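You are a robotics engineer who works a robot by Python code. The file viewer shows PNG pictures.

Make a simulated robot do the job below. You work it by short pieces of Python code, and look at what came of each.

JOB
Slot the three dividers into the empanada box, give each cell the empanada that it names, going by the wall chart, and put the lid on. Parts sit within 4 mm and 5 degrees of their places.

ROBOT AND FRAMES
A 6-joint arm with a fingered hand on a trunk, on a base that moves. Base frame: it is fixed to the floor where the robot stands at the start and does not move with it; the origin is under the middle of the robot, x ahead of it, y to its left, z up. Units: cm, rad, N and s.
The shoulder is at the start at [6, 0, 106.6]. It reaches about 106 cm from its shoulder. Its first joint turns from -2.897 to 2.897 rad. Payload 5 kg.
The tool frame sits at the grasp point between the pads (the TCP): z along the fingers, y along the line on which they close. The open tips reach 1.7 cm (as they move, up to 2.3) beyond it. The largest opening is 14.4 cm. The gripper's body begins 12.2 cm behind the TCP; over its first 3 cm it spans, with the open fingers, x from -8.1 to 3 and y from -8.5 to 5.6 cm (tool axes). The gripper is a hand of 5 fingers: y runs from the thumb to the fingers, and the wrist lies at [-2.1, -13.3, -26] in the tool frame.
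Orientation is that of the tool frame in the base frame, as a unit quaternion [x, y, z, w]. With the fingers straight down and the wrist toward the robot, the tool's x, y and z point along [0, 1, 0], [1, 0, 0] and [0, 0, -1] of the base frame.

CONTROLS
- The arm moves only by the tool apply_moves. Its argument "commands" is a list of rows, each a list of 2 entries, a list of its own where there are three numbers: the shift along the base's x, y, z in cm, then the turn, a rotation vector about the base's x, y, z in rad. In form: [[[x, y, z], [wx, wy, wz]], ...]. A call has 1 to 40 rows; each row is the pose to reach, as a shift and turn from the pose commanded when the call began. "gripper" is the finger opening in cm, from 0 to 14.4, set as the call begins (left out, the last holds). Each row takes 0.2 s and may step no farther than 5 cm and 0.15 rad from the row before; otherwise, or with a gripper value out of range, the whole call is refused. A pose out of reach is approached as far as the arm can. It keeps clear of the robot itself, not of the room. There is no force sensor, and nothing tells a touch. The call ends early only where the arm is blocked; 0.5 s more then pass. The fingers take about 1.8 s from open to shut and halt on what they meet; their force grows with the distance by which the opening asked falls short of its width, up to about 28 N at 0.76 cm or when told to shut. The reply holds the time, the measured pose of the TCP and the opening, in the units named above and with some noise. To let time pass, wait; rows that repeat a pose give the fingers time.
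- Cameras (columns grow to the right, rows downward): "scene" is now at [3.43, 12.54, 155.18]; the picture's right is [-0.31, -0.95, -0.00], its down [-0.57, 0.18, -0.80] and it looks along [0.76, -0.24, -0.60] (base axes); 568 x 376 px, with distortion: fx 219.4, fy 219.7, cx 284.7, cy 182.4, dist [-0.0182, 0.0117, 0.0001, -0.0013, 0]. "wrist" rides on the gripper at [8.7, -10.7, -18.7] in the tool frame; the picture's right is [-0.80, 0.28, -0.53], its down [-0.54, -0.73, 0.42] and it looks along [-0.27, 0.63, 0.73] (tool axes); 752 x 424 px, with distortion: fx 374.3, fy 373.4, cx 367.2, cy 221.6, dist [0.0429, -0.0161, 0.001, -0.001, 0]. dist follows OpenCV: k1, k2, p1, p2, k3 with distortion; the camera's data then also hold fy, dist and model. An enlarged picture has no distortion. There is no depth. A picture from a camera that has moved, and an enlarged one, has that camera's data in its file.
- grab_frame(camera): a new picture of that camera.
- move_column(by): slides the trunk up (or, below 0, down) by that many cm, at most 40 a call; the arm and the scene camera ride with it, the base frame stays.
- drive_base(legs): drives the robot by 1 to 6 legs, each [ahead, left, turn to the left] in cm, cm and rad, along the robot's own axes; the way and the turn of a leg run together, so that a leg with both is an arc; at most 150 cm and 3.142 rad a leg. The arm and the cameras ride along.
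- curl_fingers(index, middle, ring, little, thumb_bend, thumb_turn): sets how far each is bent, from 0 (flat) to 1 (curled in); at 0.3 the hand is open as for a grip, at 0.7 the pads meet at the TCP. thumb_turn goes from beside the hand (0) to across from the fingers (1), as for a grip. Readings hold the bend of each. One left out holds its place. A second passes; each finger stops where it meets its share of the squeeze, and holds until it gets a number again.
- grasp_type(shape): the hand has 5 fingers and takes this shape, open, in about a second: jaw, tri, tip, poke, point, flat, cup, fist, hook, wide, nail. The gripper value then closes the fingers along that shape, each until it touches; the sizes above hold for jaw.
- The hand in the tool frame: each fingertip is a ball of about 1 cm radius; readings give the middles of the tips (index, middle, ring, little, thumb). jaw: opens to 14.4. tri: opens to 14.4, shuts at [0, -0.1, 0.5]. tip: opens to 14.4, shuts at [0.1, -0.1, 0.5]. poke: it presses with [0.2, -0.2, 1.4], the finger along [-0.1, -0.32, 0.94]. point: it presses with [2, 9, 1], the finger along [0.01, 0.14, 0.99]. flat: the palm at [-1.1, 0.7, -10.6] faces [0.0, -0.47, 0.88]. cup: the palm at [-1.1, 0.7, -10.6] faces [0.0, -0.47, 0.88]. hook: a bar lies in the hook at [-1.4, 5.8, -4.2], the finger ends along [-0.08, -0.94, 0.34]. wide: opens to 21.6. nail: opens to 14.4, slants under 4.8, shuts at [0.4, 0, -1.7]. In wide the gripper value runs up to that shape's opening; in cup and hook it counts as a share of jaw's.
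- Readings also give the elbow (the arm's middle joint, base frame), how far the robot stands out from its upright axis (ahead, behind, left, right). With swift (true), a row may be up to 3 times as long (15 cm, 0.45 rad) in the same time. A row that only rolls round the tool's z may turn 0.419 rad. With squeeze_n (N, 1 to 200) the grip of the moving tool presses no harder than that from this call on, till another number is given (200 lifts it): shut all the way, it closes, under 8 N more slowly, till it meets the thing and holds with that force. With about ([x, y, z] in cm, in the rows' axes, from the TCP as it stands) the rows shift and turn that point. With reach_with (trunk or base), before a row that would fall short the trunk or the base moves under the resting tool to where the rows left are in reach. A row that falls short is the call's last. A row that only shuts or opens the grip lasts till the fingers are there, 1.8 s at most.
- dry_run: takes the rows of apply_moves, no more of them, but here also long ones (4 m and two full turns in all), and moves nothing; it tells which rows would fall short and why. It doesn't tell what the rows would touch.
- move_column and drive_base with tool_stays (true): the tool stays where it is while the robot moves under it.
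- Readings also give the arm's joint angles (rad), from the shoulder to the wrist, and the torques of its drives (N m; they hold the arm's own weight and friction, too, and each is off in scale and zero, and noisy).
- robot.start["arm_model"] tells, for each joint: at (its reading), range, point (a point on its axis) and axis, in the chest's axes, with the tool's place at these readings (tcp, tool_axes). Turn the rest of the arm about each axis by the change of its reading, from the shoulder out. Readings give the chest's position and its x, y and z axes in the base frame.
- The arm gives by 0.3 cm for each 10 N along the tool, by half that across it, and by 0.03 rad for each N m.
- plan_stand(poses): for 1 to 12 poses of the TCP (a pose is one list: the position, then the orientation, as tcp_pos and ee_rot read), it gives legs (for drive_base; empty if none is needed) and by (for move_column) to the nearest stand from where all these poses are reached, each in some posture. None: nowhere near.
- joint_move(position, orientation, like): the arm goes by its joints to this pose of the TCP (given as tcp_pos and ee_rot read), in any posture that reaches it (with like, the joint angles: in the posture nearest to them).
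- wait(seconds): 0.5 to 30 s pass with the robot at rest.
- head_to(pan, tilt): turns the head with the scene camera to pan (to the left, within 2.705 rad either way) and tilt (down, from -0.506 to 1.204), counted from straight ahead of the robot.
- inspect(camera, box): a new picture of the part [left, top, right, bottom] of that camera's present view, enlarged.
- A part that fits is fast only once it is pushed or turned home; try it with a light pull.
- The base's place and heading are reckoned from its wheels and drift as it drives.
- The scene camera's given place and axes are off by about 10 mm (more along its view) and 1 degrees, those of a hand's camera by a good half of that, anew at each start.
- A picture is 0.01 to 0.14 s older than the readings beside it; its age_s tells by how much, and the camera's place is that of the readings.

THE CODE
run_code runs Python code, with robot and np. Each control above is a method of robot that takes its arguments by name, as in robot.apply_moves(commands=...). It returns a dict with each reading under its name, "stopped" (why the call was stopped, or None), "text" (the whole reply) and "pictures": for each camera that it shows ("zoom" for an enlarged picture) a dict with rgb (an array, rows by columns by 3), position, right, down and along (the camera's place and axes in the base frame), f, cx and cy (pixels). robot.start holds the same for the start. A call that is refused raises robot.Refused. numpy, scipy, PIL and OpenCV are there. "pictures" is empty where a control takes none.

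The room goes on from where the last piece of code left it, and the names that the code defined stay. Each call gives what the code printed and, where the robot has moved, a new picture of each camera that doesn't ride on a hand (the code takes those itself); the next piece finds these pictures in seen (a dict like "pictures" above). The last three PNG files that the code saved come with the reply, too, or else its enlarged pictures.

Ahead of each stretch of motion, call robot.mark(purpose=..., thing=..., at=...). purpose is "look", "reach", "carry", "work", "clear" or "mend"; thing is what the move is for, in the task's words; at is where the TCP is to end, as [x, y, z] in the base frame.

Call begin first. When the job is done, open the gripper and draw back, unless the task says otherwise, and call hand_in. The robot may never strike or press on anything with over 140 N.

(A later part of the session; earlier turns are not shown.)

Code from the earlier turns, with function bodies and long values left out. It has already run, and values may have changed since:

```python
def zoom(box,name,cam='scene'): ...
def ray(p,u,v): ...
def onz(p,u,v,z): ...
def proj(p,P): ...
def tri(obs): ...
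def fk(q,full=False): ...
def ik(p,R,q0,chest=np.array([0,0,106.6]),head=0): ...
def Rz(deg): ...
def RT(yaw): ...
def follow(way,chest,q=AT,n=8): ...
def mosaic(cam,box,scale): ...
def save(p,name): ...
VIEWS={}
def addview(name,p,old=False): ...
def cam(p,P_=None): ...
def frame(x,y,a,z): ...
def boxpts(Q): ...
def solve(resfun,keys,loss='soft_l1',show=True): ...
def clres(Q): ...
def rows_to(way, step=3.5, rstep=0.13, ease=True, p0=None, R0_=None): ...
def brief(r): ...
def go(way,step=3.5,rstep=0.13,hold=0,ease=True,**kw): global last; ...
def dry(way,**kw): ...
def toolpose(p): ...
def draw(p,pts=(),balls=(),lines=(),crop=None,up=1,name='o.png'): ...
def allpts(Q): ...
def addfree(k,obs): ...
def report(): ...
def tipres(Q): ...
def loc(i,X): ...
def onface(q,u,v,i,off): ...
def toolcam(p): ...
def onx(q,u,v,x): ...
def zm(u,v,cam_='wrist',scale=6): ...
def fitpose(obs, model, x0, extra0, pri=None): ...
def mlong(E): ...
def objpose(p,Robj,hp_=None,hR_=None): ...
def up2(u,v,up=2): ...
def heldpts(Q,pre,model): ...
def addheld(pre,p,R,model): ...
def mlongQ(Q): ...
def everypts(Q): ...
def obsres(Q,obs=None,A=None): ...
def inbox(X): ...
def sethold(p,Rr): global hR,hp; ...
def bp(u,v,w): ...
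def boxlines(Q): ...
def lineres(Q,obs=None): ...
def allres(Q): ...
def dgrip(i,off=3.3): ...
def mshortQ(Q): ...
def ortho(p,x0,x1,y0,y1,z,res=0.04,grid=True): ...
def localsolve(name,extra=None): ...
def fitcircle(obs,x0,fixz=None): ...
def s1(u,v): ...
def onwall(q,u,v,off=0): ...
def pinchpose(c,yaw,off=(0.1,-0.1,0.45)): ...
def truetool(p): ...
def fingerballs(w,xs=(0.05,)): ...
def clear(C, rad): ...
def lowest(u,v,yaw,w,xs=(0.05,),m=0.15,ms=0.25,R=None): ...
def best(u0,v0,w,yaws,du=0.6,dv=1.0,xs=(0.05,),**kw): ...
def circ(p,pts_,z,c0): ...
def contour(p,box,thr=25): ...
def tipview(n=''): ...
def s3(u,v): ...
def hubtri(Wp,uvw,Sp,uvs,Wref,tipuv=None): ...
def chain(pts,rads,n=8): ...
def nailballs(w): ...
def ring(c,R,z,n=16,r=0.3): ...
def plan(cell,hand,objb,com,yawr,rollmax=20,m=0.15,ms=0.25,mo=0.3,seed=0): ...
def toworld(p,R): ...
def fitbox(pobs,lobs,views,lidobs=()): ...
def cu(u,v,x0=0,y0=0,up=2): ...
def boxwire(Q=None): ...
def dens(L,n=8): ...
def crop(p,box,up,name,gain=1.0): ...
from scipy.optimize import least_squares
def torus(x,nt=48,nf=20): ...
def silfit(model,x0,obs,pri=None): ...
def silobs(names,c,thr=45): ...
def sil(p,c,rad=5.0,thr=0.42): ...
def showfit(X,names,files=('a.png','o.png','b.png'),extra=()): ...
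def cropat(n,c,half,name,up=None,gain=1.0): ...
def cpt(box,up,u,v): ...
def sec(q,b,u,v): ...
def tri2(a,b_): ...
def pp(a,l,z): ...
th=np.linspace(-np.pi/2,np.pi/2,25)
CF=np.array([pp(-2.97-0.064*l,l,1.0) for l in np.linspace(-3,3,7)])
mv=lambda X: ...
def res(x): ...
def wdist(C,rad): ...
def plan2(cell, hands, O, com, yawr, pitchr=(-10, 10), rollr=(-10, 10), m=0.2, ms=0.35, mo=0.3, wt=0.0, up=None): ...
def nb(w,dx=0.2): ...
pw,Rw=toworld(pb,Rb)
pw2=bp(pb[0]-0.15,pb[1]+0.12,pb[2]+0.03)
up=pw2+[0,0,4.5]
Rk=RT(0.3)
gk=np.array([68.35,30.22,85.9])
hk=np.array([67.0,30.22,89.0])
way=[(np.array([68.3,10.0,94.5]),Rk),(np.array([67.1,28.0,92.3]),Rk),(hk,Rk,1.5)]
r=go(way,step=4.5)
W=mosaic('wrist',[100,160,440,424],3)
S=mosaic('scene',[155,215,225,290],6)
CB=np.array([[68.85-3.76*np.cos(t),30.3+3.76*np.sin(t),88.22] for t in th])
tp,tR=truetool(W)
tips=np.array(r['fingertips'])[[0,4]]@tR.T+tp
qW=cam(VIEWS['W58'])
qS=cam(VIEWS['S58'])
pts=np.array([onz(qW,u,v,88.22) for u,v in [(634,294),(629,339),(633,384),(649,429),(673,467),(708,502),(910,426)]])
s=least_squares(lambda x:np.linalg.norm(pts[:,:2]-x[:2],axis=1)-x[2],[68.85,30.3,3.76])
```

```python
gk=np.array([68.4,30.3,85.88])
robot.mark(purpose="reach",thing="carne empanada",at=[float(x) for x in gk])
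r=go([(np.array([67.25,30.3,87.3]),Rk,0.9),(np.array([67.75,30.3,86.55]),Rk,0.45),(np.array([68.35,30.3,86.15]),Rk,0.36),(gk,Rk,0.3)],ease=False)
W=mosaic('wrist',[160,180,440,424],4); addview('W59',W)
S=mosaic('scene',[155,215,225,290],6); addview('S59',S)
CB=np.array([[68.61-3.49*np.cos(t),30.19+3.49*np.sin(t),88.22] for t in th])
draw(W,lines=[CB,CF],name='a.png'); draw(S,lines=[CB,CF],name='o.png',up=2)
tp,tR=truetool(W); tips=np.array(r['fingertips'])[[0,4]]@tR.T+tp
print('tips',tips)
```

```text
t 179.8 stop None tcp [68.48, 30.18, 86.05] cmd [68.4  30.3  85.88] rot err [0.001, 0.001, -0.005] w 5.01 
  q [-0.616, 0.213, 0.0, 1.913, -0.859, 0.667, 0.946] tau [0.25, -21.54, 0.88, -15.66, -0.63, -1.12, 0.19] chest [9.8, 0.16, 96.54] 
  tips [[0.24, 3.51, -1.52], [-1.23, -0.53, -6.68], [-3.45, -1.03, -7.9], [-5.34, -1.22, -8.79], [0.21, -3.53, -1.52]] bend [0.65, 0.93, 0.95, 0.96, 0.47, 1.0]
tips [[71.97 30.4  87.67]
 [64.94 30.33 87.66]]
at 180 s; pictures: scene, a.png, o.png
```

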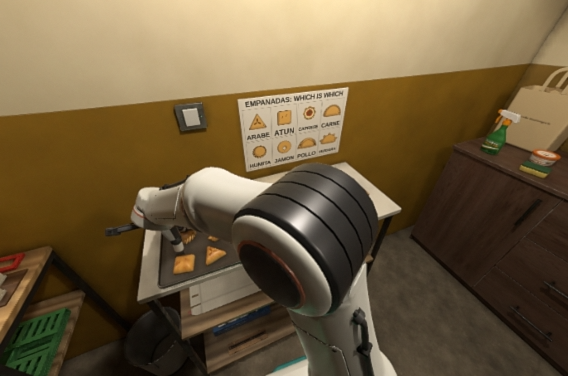

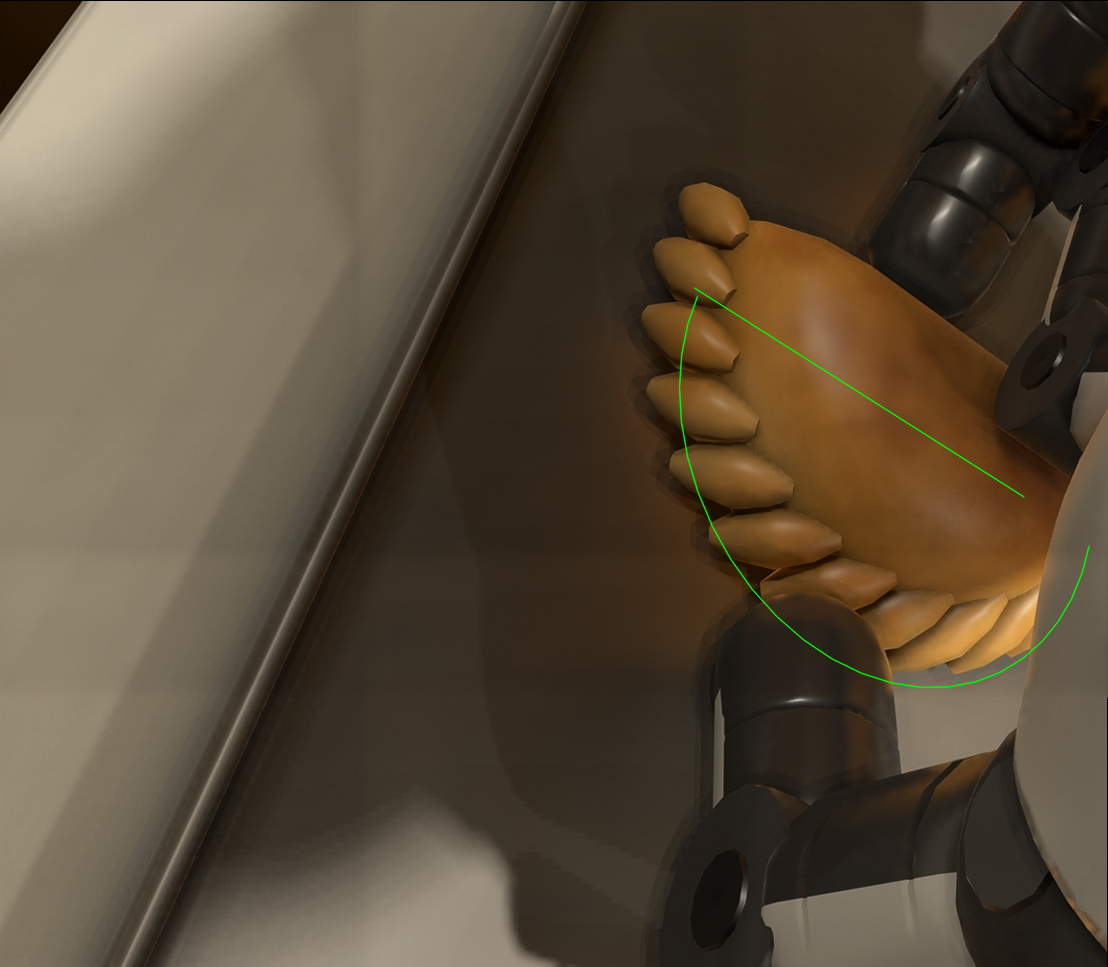

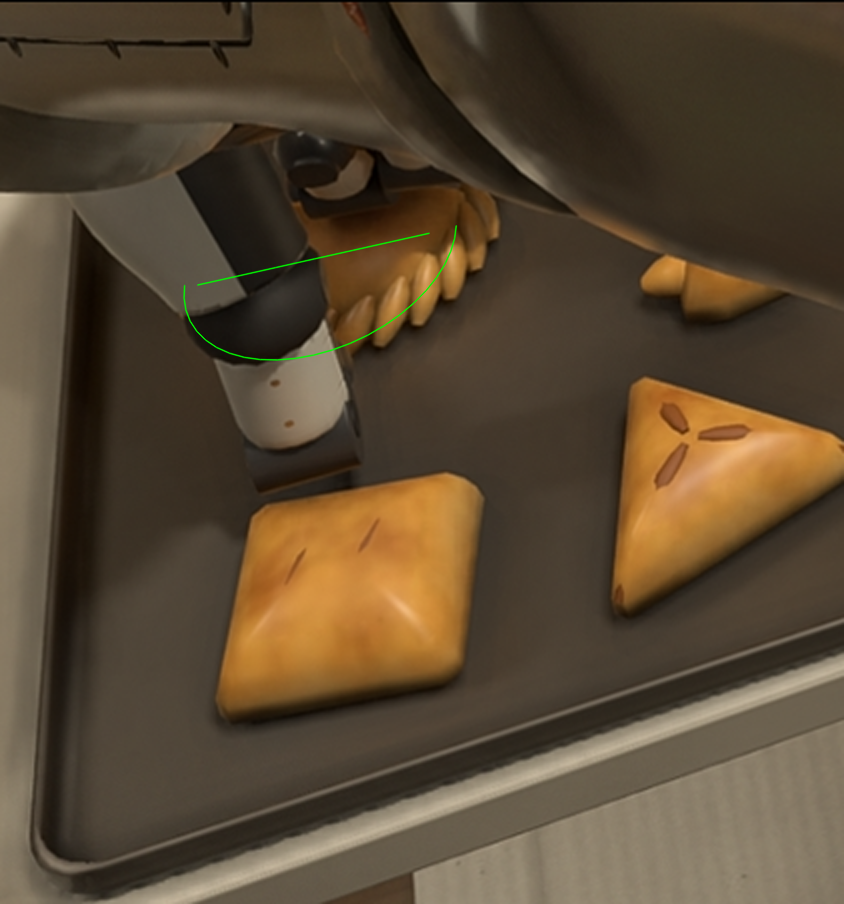

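```python
qW=cam(VIEWS['W59'])
BT=[(741,238),(731,298),(736,362),(756,425),(791,486),(839,541),(894,578),(950,596),(1003,598)]
pts=np.array([onz(qW,u,v,88.22) for u,v in BT])
s=least_squares(lambda x:np.linalg.norm(pts[:,:2]-x[:2],axis=1)-x[2],[70.2,30.3,3.5]); print(s.x,s.fun)
print('fold',[np.round(onz(qW,u,v,88.1),2) for u,v in [(825,241),(900,290),(1005,365)]])
gk3=gk+[0,0,-0.1]
r=go([(gk3,Rk,0.1)],gripper=3.0,squeeze_n=8,hold=4)
W=mosaic('wrist',[160,180,440,424],4); addview('W60',W)
S=mosaic('scene',[155,215,225,290],6); addview('S60',S)
draw(W,lines=[pts],name='a.png'); draw(S,lines=[pts],name='o.png',up=2)
tp,tR=truetool(W); tips=np.array(r['fingertips'])[[0,4]]@tR.T+tp
print('tips',tips)
```

```text
[70.04 29.91  3.52] [ 0.   -0.01  0.    0.   -0.01  0.01  0.   -0.01  0.  ]
fold [array([70.69, 32.19, 88.1 ]), array([70.71, 30.8 , 88.1 ]), array([70.63, 28.75, 88.1 ])]
t 181.3 stop None tcp [68.32, 30.28, 85.73] cmd [68.4  30.3  85.78] rot err [-0.0, 0.003, -0.002] w 4.29 
  q [-0.614, 0.213, 0.0, 1.916, -0.86, 0.663, 0.948] tau [0.22, -23.18, 1.34, -16.07, -0.47, -1.09, 0.15] chest [9.82, 0.17, 96.53] 
  tips [[0.28, 3.03, -1.71], [-1.21, -0.58, -7.88], [-3.53, -0.99, -8.89], [-5.1, -0.91, -9.75], [0.22, -3.36, -1.74]] bend [0.7, 0.99, 1.0, 1.0, 0.48, 1.0]
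tips [[71.4  30.49 87.48]
 [65.01 30.38 87.52]]
at 181 s; pictures: scene, a.png, o.png
```

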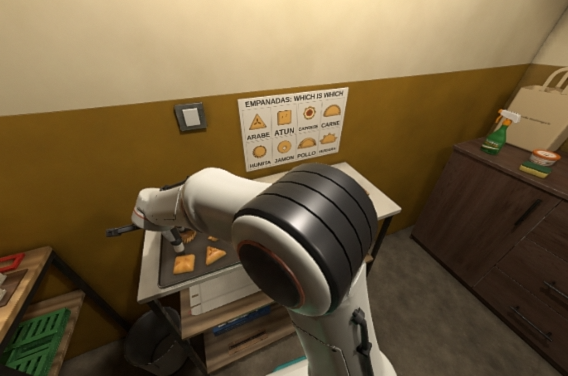

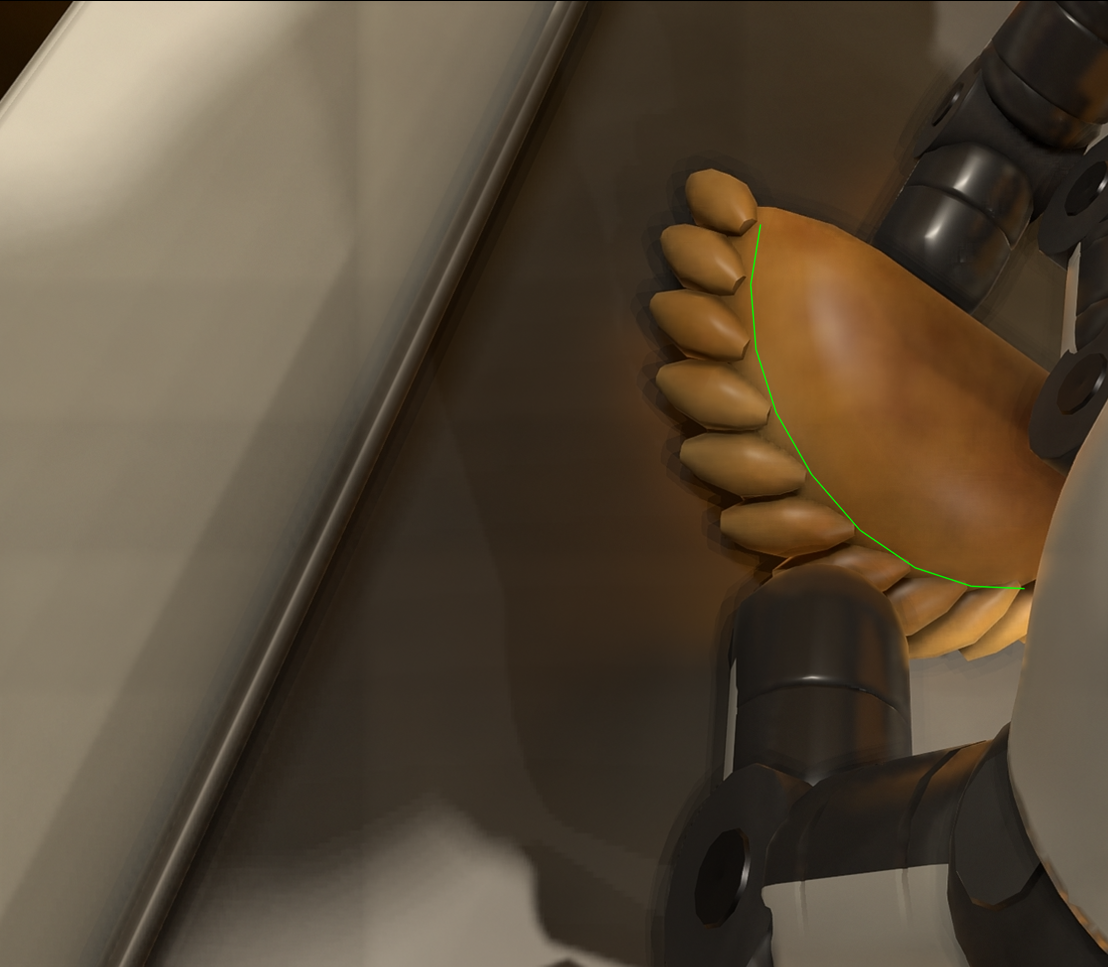

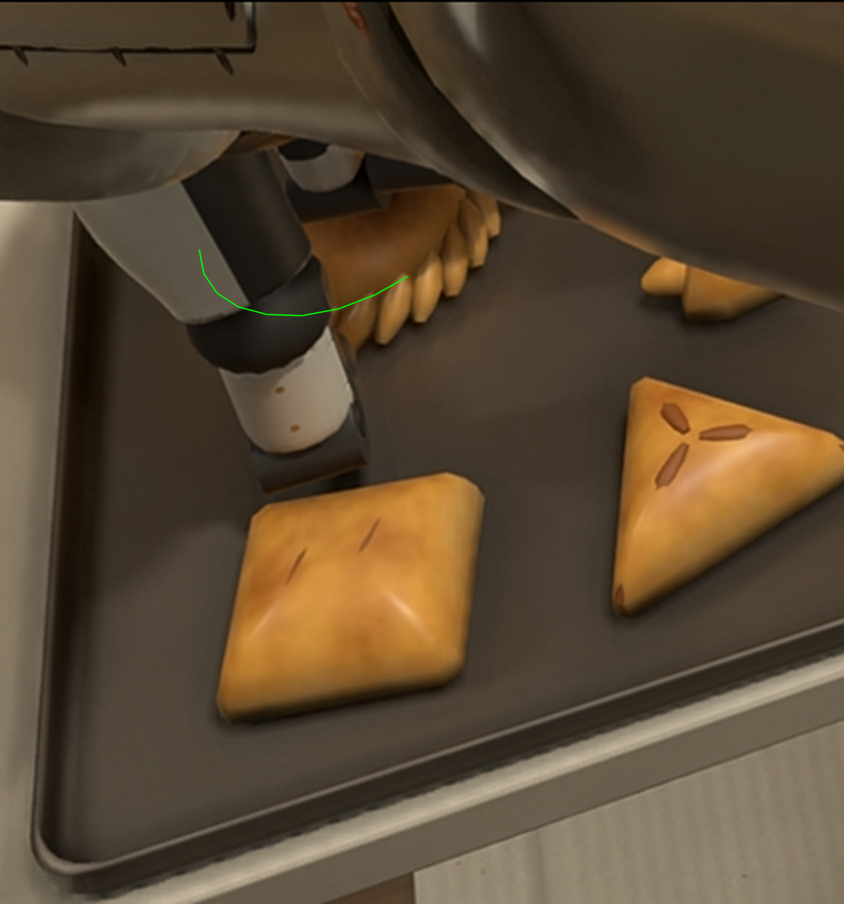

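```python
robot.mark(purpose="carry",thing="carne empanada",at=[float(x) for x in bp(-3.8,10.3,3.4)])
tp0,tR0=truetool(W)
qW=cam(W)
BT0=[(749,225),(738,284),(744,348),(766,413),(803,475),(852,528)]
BL0=[(690,176),(665,230),(653,297),(658,372),(683,452),(723,525)]
Ct=np.array([onz(qW,u,v,88.22) for u,v in BT0]); Cl=np.array([onz(qW,u,v,87.15) for u,v in BL0])
r=go([(gk3+[0,0,0.9],Rk,0.3),(gk3+[0,0,3.0],Rk,0.6)])
W=mosaic('wrist',[160,180,440,424],4); addview('W61',W)
S=mosaic('scene',[155,215,225,290],6); addview('S61',S)
tp,tR=truetool(W)
mv=lambda X:((X-tp0)@tR0)@tR.T+tp
draw(W,lines=[mv(Ct),mv(Cl)],name='a.png'); draw(S,lines=[mv(Ct),mv(Cl)],name='o.png',up=2)
```

```text
t 183.2 stop None tcp [68.47, 30.17, 88.75] cmd [68.4  30.3  88.78] rot err [-0.0, 0.003, -0.002] w 4.26 
  q [-0.614, 0.18, 0.0, 1.88, -0.815, 0.728, 0.853] tau [1.07, -23.85, 1.19, -18.24, -0.77, -1.23, 0.2] chest [9.82, 0.17, 96.53] 
  tips [[0.29, 3.18, -1.6], [-1.17, -0.4, -8.28], [-3.47, -0.68, -9.24], [-5.21, -0.64, -9.99], [0.22, -3.36, -1.74]] bend [0.7, 1.0, 1.0, 1.0, 0.48, 1.0]
at 183 s; pictures: scene, a.png, o.png
```

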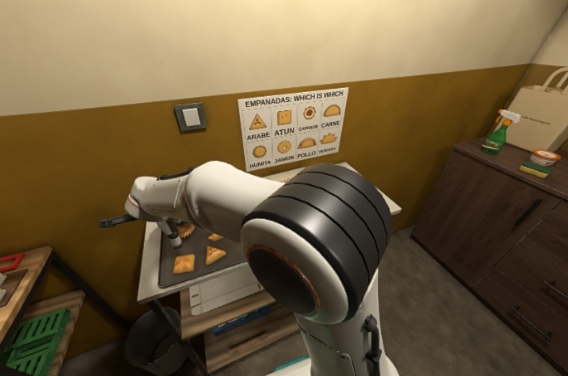

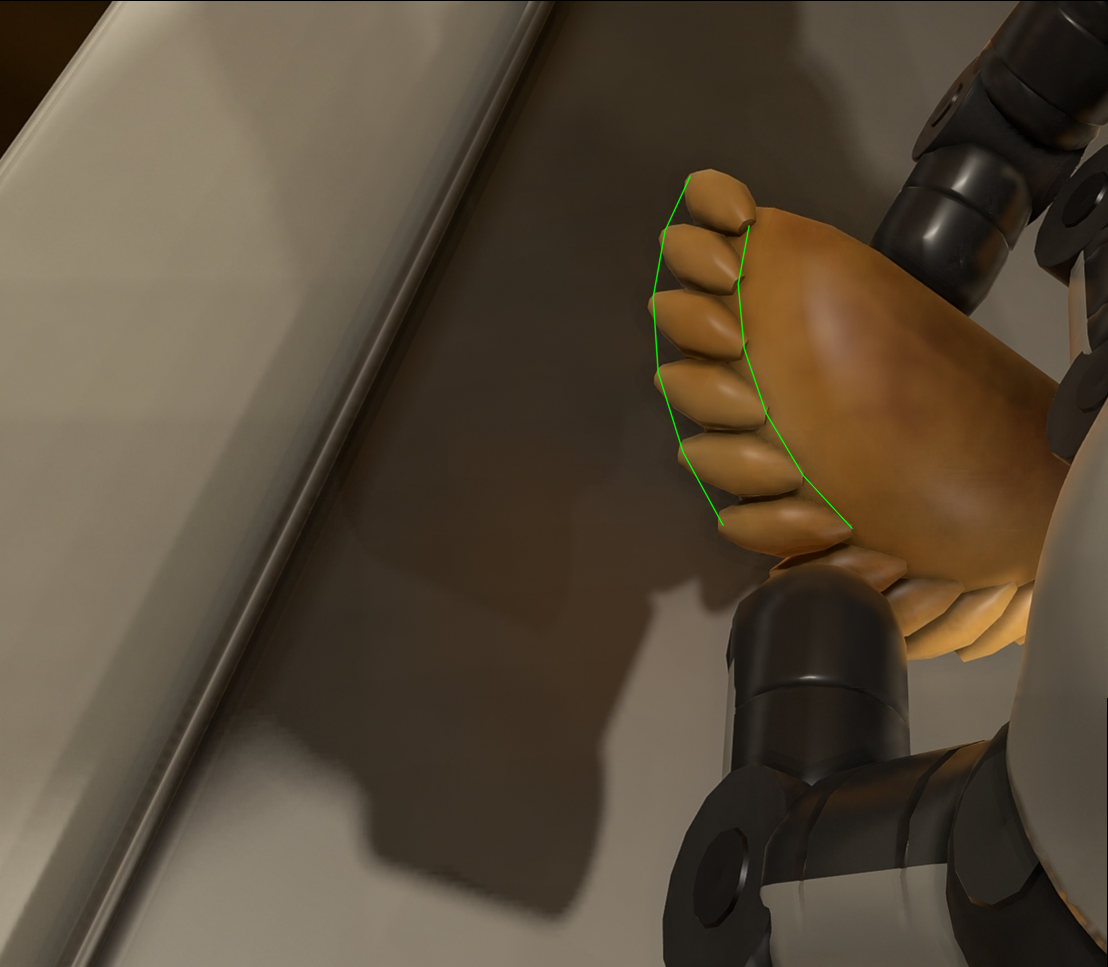

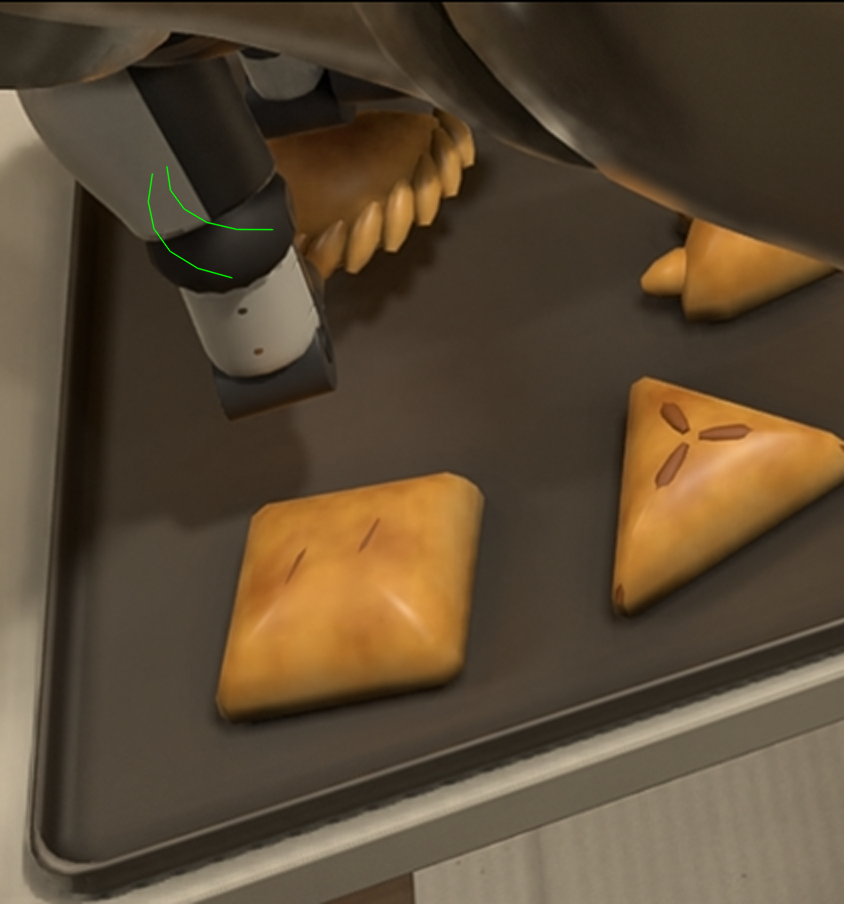

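```python
s=least_squares(lambda x:np.linalg.norm(Ct[:,:2]-x[:2],axis=1)-3.51,[70.2,30.3]); ck=s.x; print(ck, np.linalg.norm(Cl[:,:2]-ck,axis=1))
Ok=np.array([[ck[0]-4.3*np.cos(t),ck[1]+4.3*np.sin(t),z] for t in th for z in (86.7,87.6)]+[[ck[0]+0.65,ck[1]+y,z] for y in(-4,-3,3,4) for z in (86.7,88.0)])
Ok=(Ok-tp0)@tR0; comk=(np.r_[ck[0]-1.4,ck[1],87.7]-tp0)@tR0
print(Ok.min(0),Ok.max(0),comk)
cellK=(-7.6,-0.22,5.3,15.3)
upk=tR0.T@np.array([0,0,1.])
for yr in [(-8,8),(-30,-12),(12,30)]:
  for pr in [(-6,6),(-20,-6),(6,20)]:
    pb,Rb=plan2(cellK,[nb(4.3),nb(5.05)],Ok,comk,yr,pitchr=pr,wt=0.01,up=upk,mo=0.45)
```

```text
[69.99 30.09] [4.31 4.27 4.25 4.23 4.22 4.23]
[-4.41 -2.68 -2.23] [ 4.19  2.3  -0.92] [-0.1   0.22 -1.93]
com [-2.73 10.49  5.44] yaw,pitch,roll [0.4 1.6 0.9] tcp [-3.   10.62  3.52] 
 clear [ 4.01  0.2   3.37 24.93  0.2   4.56 14.72] obj [-5.65  6.2   4.33] [-0.67 14.81  5.74] tilt 1.7
com [-3.04 10.28  6.09] yaw,pitch,roll [ 0.4 -6.   2.4] tcp [-3.06 10.46  4.15] 
 clear [ 5.42  0.2   3.71 24.73  1.22  4.42 14.53] obj [-5.92  5.98  4.75] [-0.9  14.61  6.77] tilt 6.6
com [-4.14  9.91  5.48] yaw,pitch,roll [8.  6.  4.9] tcp [-4.59 10.11  3.6 ] 
 clear [ 4.55  0.28  3.43 23.53  0.2   3.65 13.57] obj [-7.15  5.83  3.94] [-1.56 14.42  5.9 ] tilt 7.6
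com [-3.88 10.53  5.6 ] yaw,pitch,roll [-12.4   3.9   1.7] tcp [-4.18 10.76  3.69] 
 clear [ 4.73  0.2   2.72 23.7   0.2   3.94 13.75] obj [-6.86  6.04  4.35] [-0.98 14.56  5.88] tilt 4.1
com [-3.95 10.55  6.27] yaw,pitch,roll [-12.2  -6.    1.6] tcp [-3.93 10.7   4.33] 
 clear [ 6.29  0.2   2.68 24.22  1.41  4.5  14.19] obj [-6.85  6.05  4.95] [-0.98 14.55  6.9 ] tilt 6.3
com [-4.11 10.52  5.49] yaw,pitch,roll [-22.7   6.    9.9] tcp [-4.34 11.07  3.64] 
 clear [ 4.92  0.29  2.16 21.91  0.2   2.98 12.02] obj [-7.15  6.07  3.62] [-0.67 14.41  6.26] tilt 11.5
com [-4.   10.19  5.44] yaw,pitch,roll [19.2  6.   3.1] tcp [-4.46 10.24  3.56] 
 clear [ 4.71  0.2   2.37 22.53  0.2   3.16 12.64] obj [-7.06  6.35  4.03] [-0.76 14.73  5.75] tilt 6.6
com [-3.95 10.    6.26] yaw,pitch,roll [13.6 -6.   3.1] tcp [-4.01 10.19  4.32] 
 clear [ 6.43  0.2   3.54 22.96  1.46  3.37 13.02] obj [-6.86  6.03  4.9 ] [-0.96 14.57  6.99] tilt 6.8
com [-4.05 10.25  5.39] yaw,pitch,roll [21.7  6.6  4. ] tcp [-4.54 10.3   3.52] 
 clear [ 4.72  0.2   2.08 22.29  0.2   3.06 12.4 ] obj [-7.15  6.47  3.9 ] [-0.67 14.79  5.73] tilt 7.6
at 183 s; pictures: none, as the robot has not moved
```

```python
pb,Rb=plan2((-7.1,-0.75,5.3,15.3),[nb(4.3),nb(5.05)],Ok,comk,(-3,3),pitchr=(0,6),rollr=(-1,1),wt=0.01,up=upk,mo=0.62)
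pw,Rw=toworld(pb,Rb); print(pw)
robot.mark(purpose="carry",thing="carne empanada",at=[float(x) for x in pw])
way=[(gk3+[-0.5,-2.0,5.6],Rk,1.5),(np.array([64.0,10.0,92.6]),RT(3.5),3.0),(pw+[0.1,1.5,1.7],Rw,2.5),(pw+[0,0,0.7],Rw,0.9)]
dry(way)
r=go(way)
W=mosaic('wrist',[160,160,460,424],4); addview('W62',W)
S=mosaic('scene',[240,190,310,255],6); addview('S62',S)
tp,tR=truetool(W)
Fw=Ok[0:50:2]@tR.T+tp; Fw=np.vstack([Fw,Fw[:1]])
draw(W,lines=dens(boxwire())+[Fw],name='a.png'); draw(S,lines=dens(boxwire())+[Fw],name='o.png',up=2)
print(np.round(inbox(tp),2),pb)
```

```text
com [-3.48 10.27  5.62] yaw,pitch,roll [0.4 3.3 0.9] tcp [-3.81 10.4   3.71] 
 clear [ 4.48  0.2   3.6  24.77  0.2   4.43 14.55] obj [-6.43  5.98  4.45] [-1.42 14.59  5.87] tilt 3.3
[61.59 -0.66 90.2 ]
every row is in reach
fingertips at the last pose, as now bent (base frame): [[64.8, -0.1, 92.3], [61.8, -2.0, 99.1], [61.9, -4.3, 100.1], [62.0, -6.0, 100.8], [58.4, -0.8, 92.8]]
t 187.5 stop None tcp [61.68, -0.69, 90.92] cmd [61.59 -0.66 90.9 ] rot err [-0.001, -0.001, 0.002] w 4.26 
  q [0.127, -0.222, 0.0, 2.244, 0.091, 0.648, -0.562] tau [0.73, -15.34, 1.5, -18.19, 0.81, -1.61, 0.15] chest [9.66, 0.06, 96.68] 
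  tips [[0.29, 3.18, -1.6], [-1.17, -0.4, -8.28], [-3.47, -0.68, -9.24], [-5.21, -0.64, -9.99], [0.22, -3.36, -1.74]] bend [0.7, 1.0, 1.0, 1.0, 0.48, 1.0]
[-3.77 10.3   4.45] [-3.81 10.4   3.71]
at 187 s; pictures: scene, a.png, o.png
```

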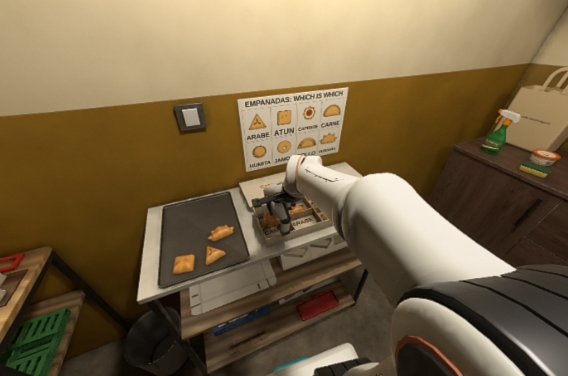

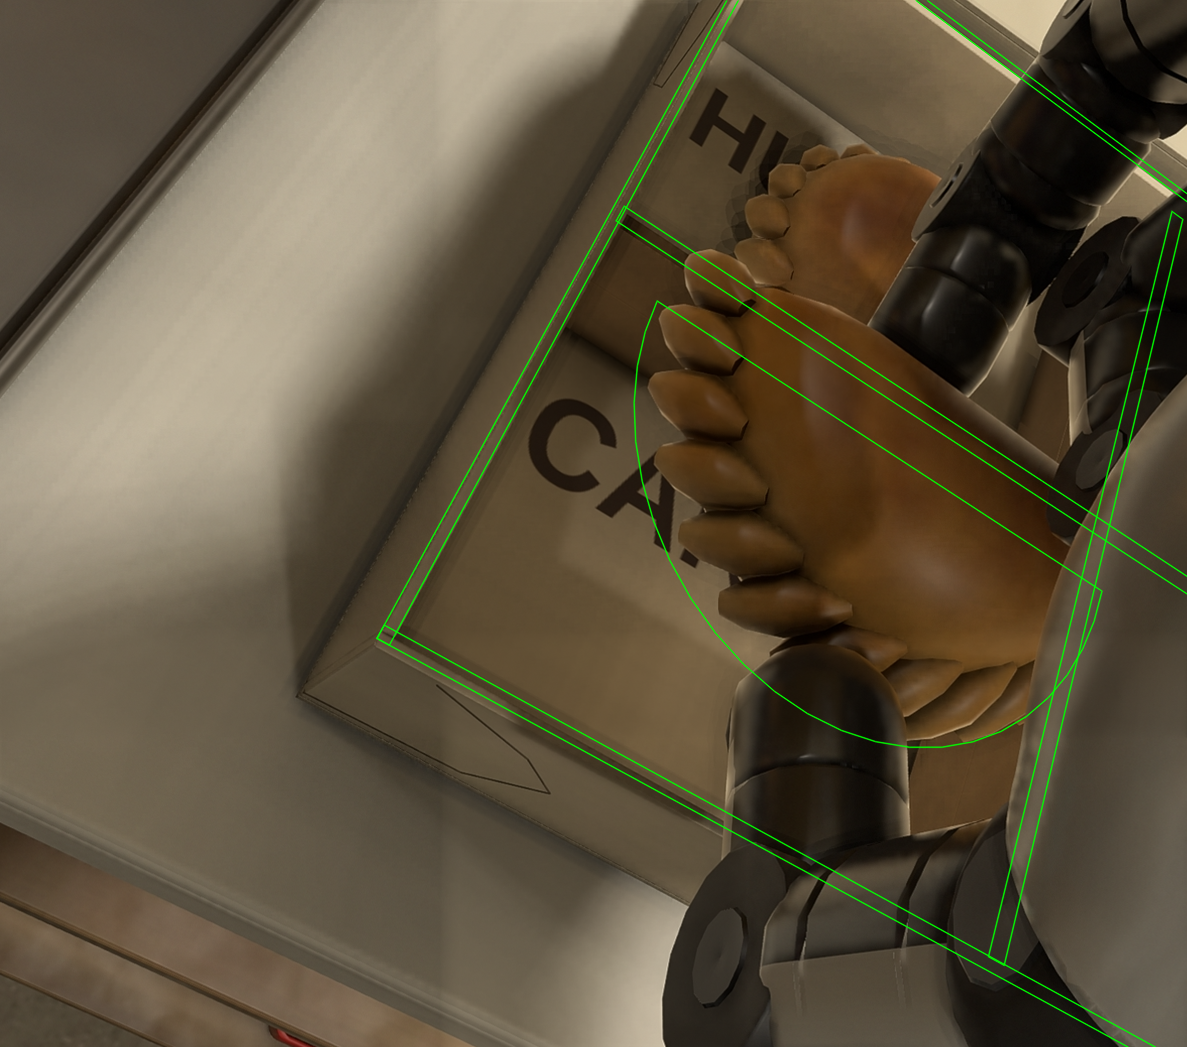

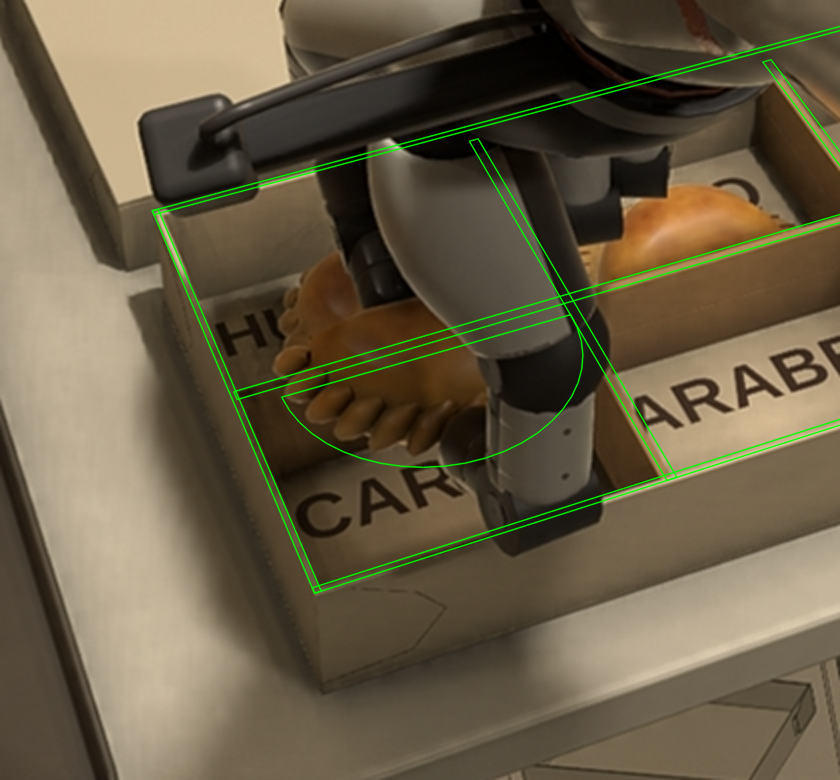

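```python
pw2=bp(pb[0]-0.12,pb[1]+0.1,pb[2]-0.03)
r=go([(pw2,Rw,0.4)])
up=pw2+[0,0,3.2]
robot.mark(purpose="clear",thing="carne empanada",at=[float(x) for x in up])
r=go([(pw2+[0,0,0.04],Rw,0.3)],hold=2,gripper=5.1)
W=mosaic('wrist',[160,160,460,424],4); addview('W63',W)
S=mosaic('scene',[240,190,310,255],6); addview('S63',S)
draw(W,lines=dens(boxwire()),name='a.png'); draw(S,lines=dens(boxwire()),name='o.png',up=2)
```

```text
t 188.2 stop None tcp [61.55, -0.53, 90.2] cmd [61.46 -0.57 90.17] rot err [0.001, -0.002, 0.002] w 4.26 
  q [0.127, -0.22, 0.0, 2.26, 0.105, 0.627, -0.565] tau [0.93, -14.93, 1.33, -17.85, 0.88, -1.65, 0.18] chest [9.66, 0.06, 96.68] 
  tips [[0.29, 3.18, -1.6], [-1.17, -0.4, -8.28], [-3.47, -0.68, -9.24], [-5.21, -0.64, -9.99], [0.22, -3.36, -1.74]] bend [0.7, 1.0, 1.0, 1.0, 0.48, 1.0]
t 189.9 stop None tcp [61.58, -0.51, 90.17] cmd [61.46 -0.57 90.21] rot err [-0.001, -0.001, 0.002] w 5.1 
  q [0.127, -0.218, 0.0, 2.26, 0.103, 0.625, -0.564] tau [0.47, -14.65, 1.18, -17.41, 0.83, -1.57, 0.24] chest [9.66, 0.06, 96.68] 
  tips [[0.05, 3.54, -1.32], [-1.15, -0.59, -6.8], [-3.46, -1.04, -7.98], [-5.09, -1.11, -8.89], [0.08, -3.73, -1.57]] bend [0.64, 0.93, 0.96, 0.97, 0.47, 1.0]
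at 190 s; pictures: scene, a.png, o.png
```

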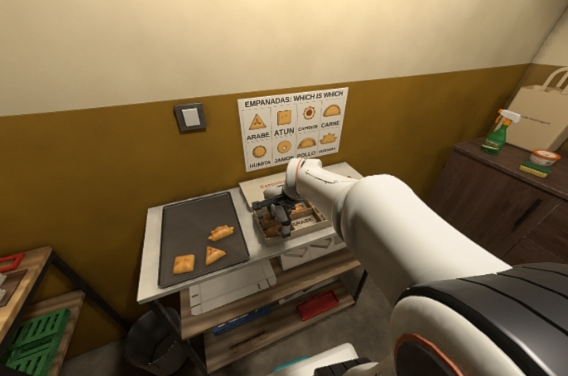

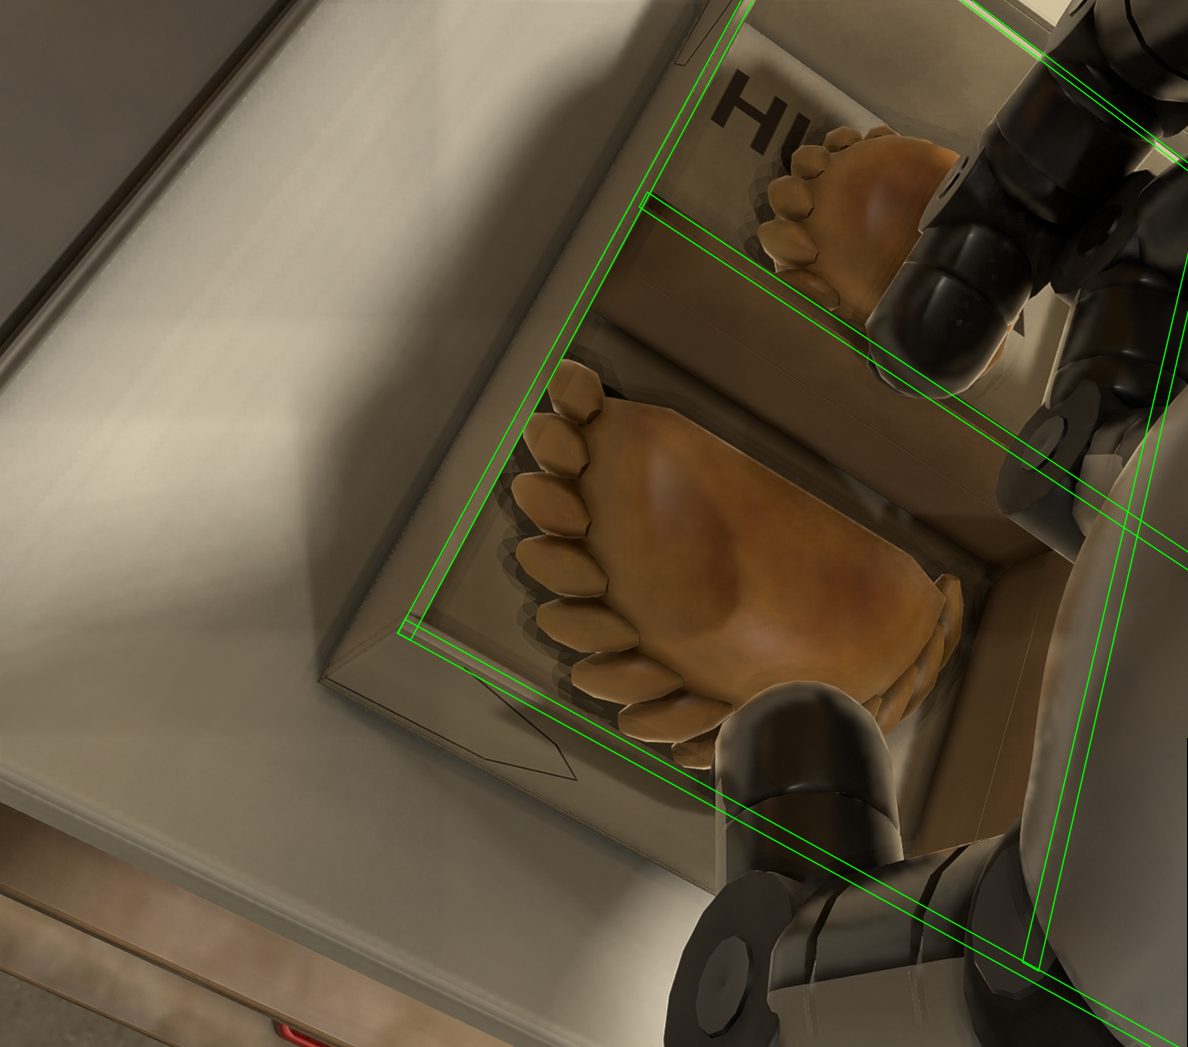

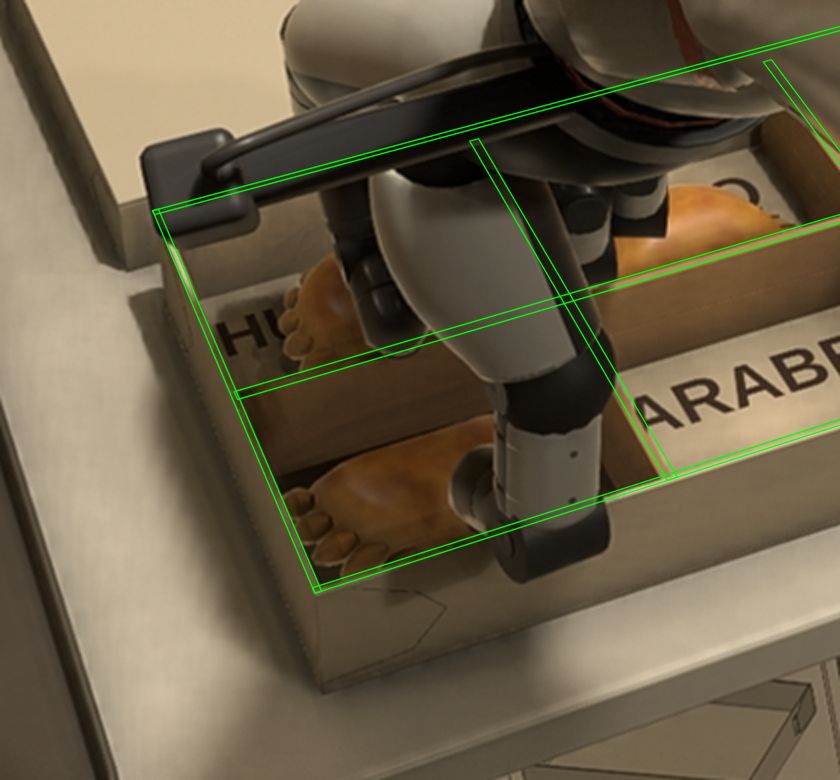

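```python
ST=mosaic('scene',[190,230,240,280],6); addview('S64',ST)
c=np.array([58.6,20.6,87.6])
for n in VIEWS:
    p=VIEWS[n]; q=cam(p); d=c-np.array(q['position'])
    if d@np.array(q['along'])<=0: continue
    uv=proj(q,[c])[0]; H,Wd=p['rgb'].shape[:2]
    if -100<uv[0]<Wd+100 and -100<uv[1]<H+100 and (n[0]=='W' or n in('S0','S64')): print(n,uv.round(),(Wd,H),'px/cm',round(q['f']/np.linalg.norm(d),1),'cam',np.round(q['position'],1))
b64=cropat('S64',c,5.0,'a.png'); b0=cropat('S0',c,5.0,'o.png')
```

```text
S0 [415. 568.] (1448, 844) px/cm 14.9 cam [  3.3  11.8 155.6]
S64 [140. 149.] (301, 301) px/cm 17.7 cam [ 13.2  11.8 145.6]
S64 box [50, 60, 228, 238] up 6
S0 box [339, 493, 489, 642] up 7
at 190 s; pictures: a.png, o.png
```

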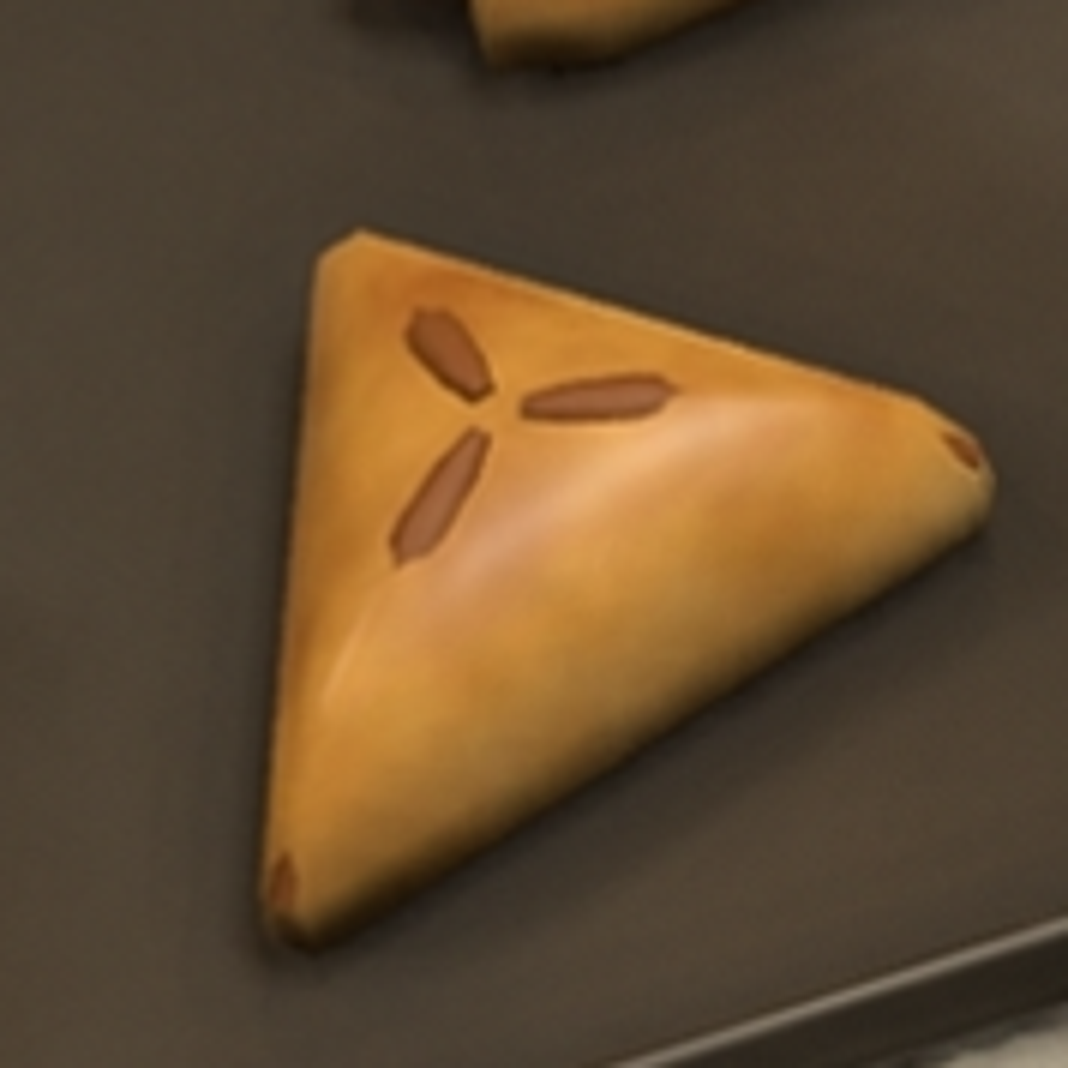

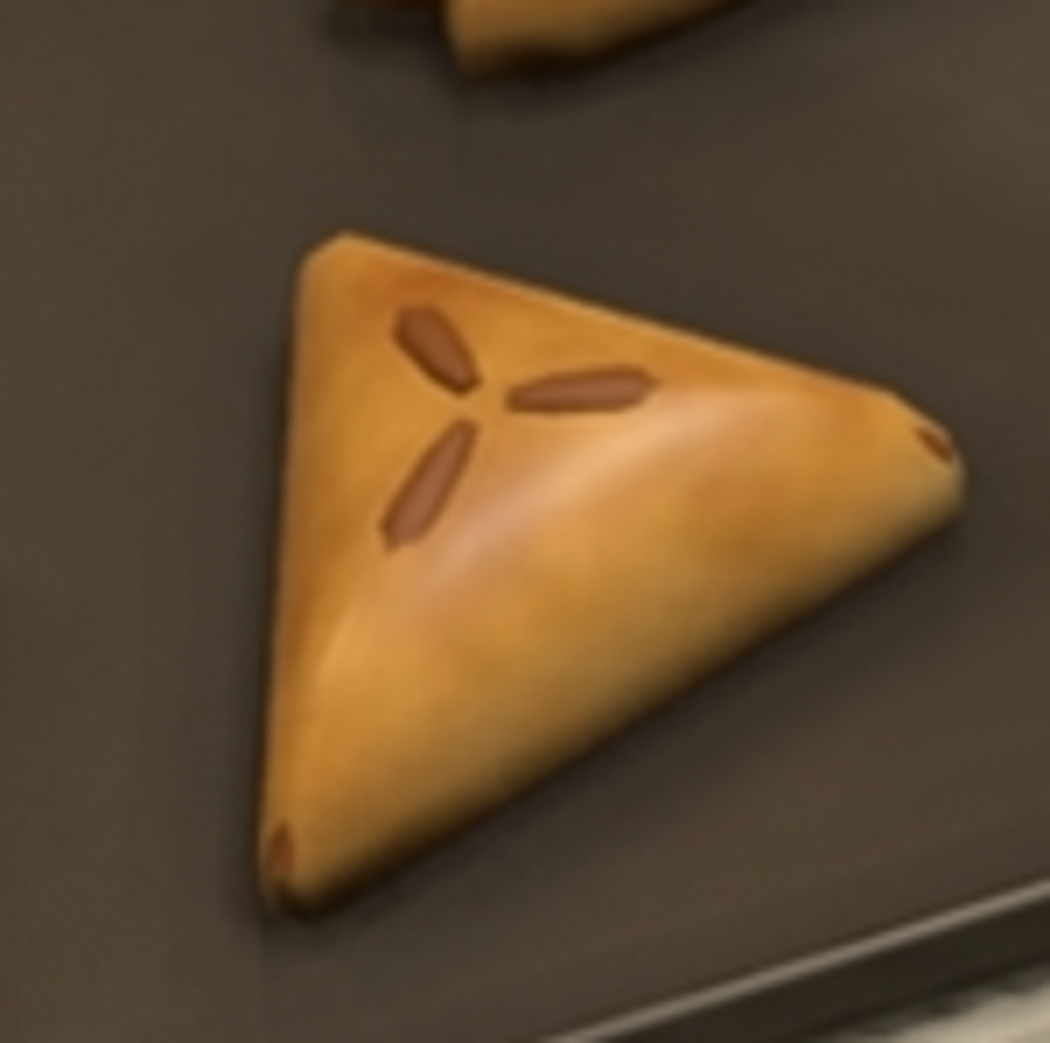

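```python
q64=cam(VIEWS['S64']); q29=cam(VIEWS['W29'])
f64=lambda u,v:np.array(cpt(*b64,u,v))
def tp3(x,r,z,k): 
    a=x[2]+k*2*np.pi/3
    return np.array([x[0]+r*np.cos(a),x[1]+r*np.sin(a),86.6+z])
def res(x):
    o=[]
    for k,uv in zip((0,1,2),[(484,394),(482,432),(522,410)]): o.append(proj(q64,[tp3(x,x[3],x[4],k)])[0]-f64(*uv))
    for k,uv in zip((0,1,2),[(421,315),(398,565),(678,385)]): o.append(proj(q64,[tp3(x,x[5],x[6],k)])[0]-f64(*uv))
    for k,uv in zip((1,2),[(283,885),(962,452)]): o.append(proj(q64,[tp3(x,x[7],x[8],k)])[0]-f64(*uv))
    o.append((proj(q29,[tp3(x,x[7],x[8],0)])[0]-np.array([153,1111]))/2)
    return np.concatenate(o)
s=least_squares(res,[58.5,20.6,0.38,0.2,2.8,1.3,2.6,3.4,1.4]); xa=s.x; print(xa.round(2),np.degrees(xa[2]),s.fun.round(1))
for nm,k,uvs in [('AC',1,[(500,272),(800,365)]),('AB',2,[(304,420),(278,740)]),('BC',0,[(470,858),(850,603)])]:
    a=xa[2]+k*2*np.pi/3+np.pi; n_=np.array([np.cos(a),np.sin(a),0])
    for uv in uvs: print(nm,[round((onz(q64,*f64(*uv),86.6+z)-[xa[0],xa[1],0])@n_,2) for z in (0,0.5,1,1.5,2,2.5)])
for nm,k,uv in [('A',0,(342,243)),('B',1,(295,948)),('C',2,(992,490))]:
    a=xa[2]+k*2*np.pi/3; n_=np.array([np.cos(a),np.sin(a),0])
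    print(nm,[round((onz(q64,*f64(*uv),86.6+z)-[xa[0],xa[1],0])@n_,2) for z in (0,0.5,1,1.5,2,2.5)])
ya=np.degrees(xa[2])-120
Ra=RT(ya); print(ya)
way=[(np.array([61.2,1.5,93.5]),RT(-3)),(np.array([59.0,16.0,94.0]),RT(-75)),(np.array([xa[0],xa[1]-0.8,92.6]),Ra),(np.array([xa[0],xa[1]-0.8,88.0]),Ra)]
dry(way)
```

```text
[58.69 20.64  0.42  0.21  2.66  1.46  2.54  3.58  1.09] 24.038589889656606 [ 0.2  0.3  0.   0.   0.2 -0.4 -0.1 -0.7  0.1 -0.4  0.1  1.1  0.1 -0.4  0.3  0.5 -0.4 -0.5]
AC [np.float64(2.77), np.float64(2.48), np.float64(2.19), np.float64(1.89), np.float64(1.6), np.float64(1.31)]
AC [np.float64(2.77), np.float64(2.48), np.float64(2.19), np.float64(1.9), np.float64(1.6), np.float64(1.31)]
AB [np.float64(2.29), np.float64(2.16), np.float64(2.02), np.float64(1.89), np.float64(1.76), np.float64(1.62)]
AB [np.float64(2.24), np.float64(2.11), np.float64(1.97), np.float64(1.84), np.float64(1.71), np.float64(1.57)]
BC [np.float64(1.79), np.float64(2.16), np.float64(2.53), np.float64(2.89), np.float64(3.26), np.float64(3.63)]
BC [np.float64(1.67), np.float64(2.04), np.float64(2.41), np.float64(2.78), np.float64(3.14), np.float64(3.51)]
A [np.float64(4.7), np.float64(4.27), np.float64(3.85), np.float64(3.43), np.float64(3.01), np.float64(2.59)]
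B [np.float64(3.54), np.float64(3.78), np.float64(4.02), np.float64(4.26), np.float64(4.5), np.float64(4.73)]
C [np.float64(3.65), np.float64(3.73), np.float64(3.81), np.float64(3.9), np.float64(3.98), np.float64(4.06)]
-95.9614101103434
every row is in reach
fingertips at the last pose, as now bent (base frame): [[58.5, 16.4, 89.2], [57.6, 20.6, 94.7], [55.3, 21.1, 95.9], [53.8, 21.5, 96.8], [59.2, 23.5, 89.4]]
at 190 s; pictures: scene
```

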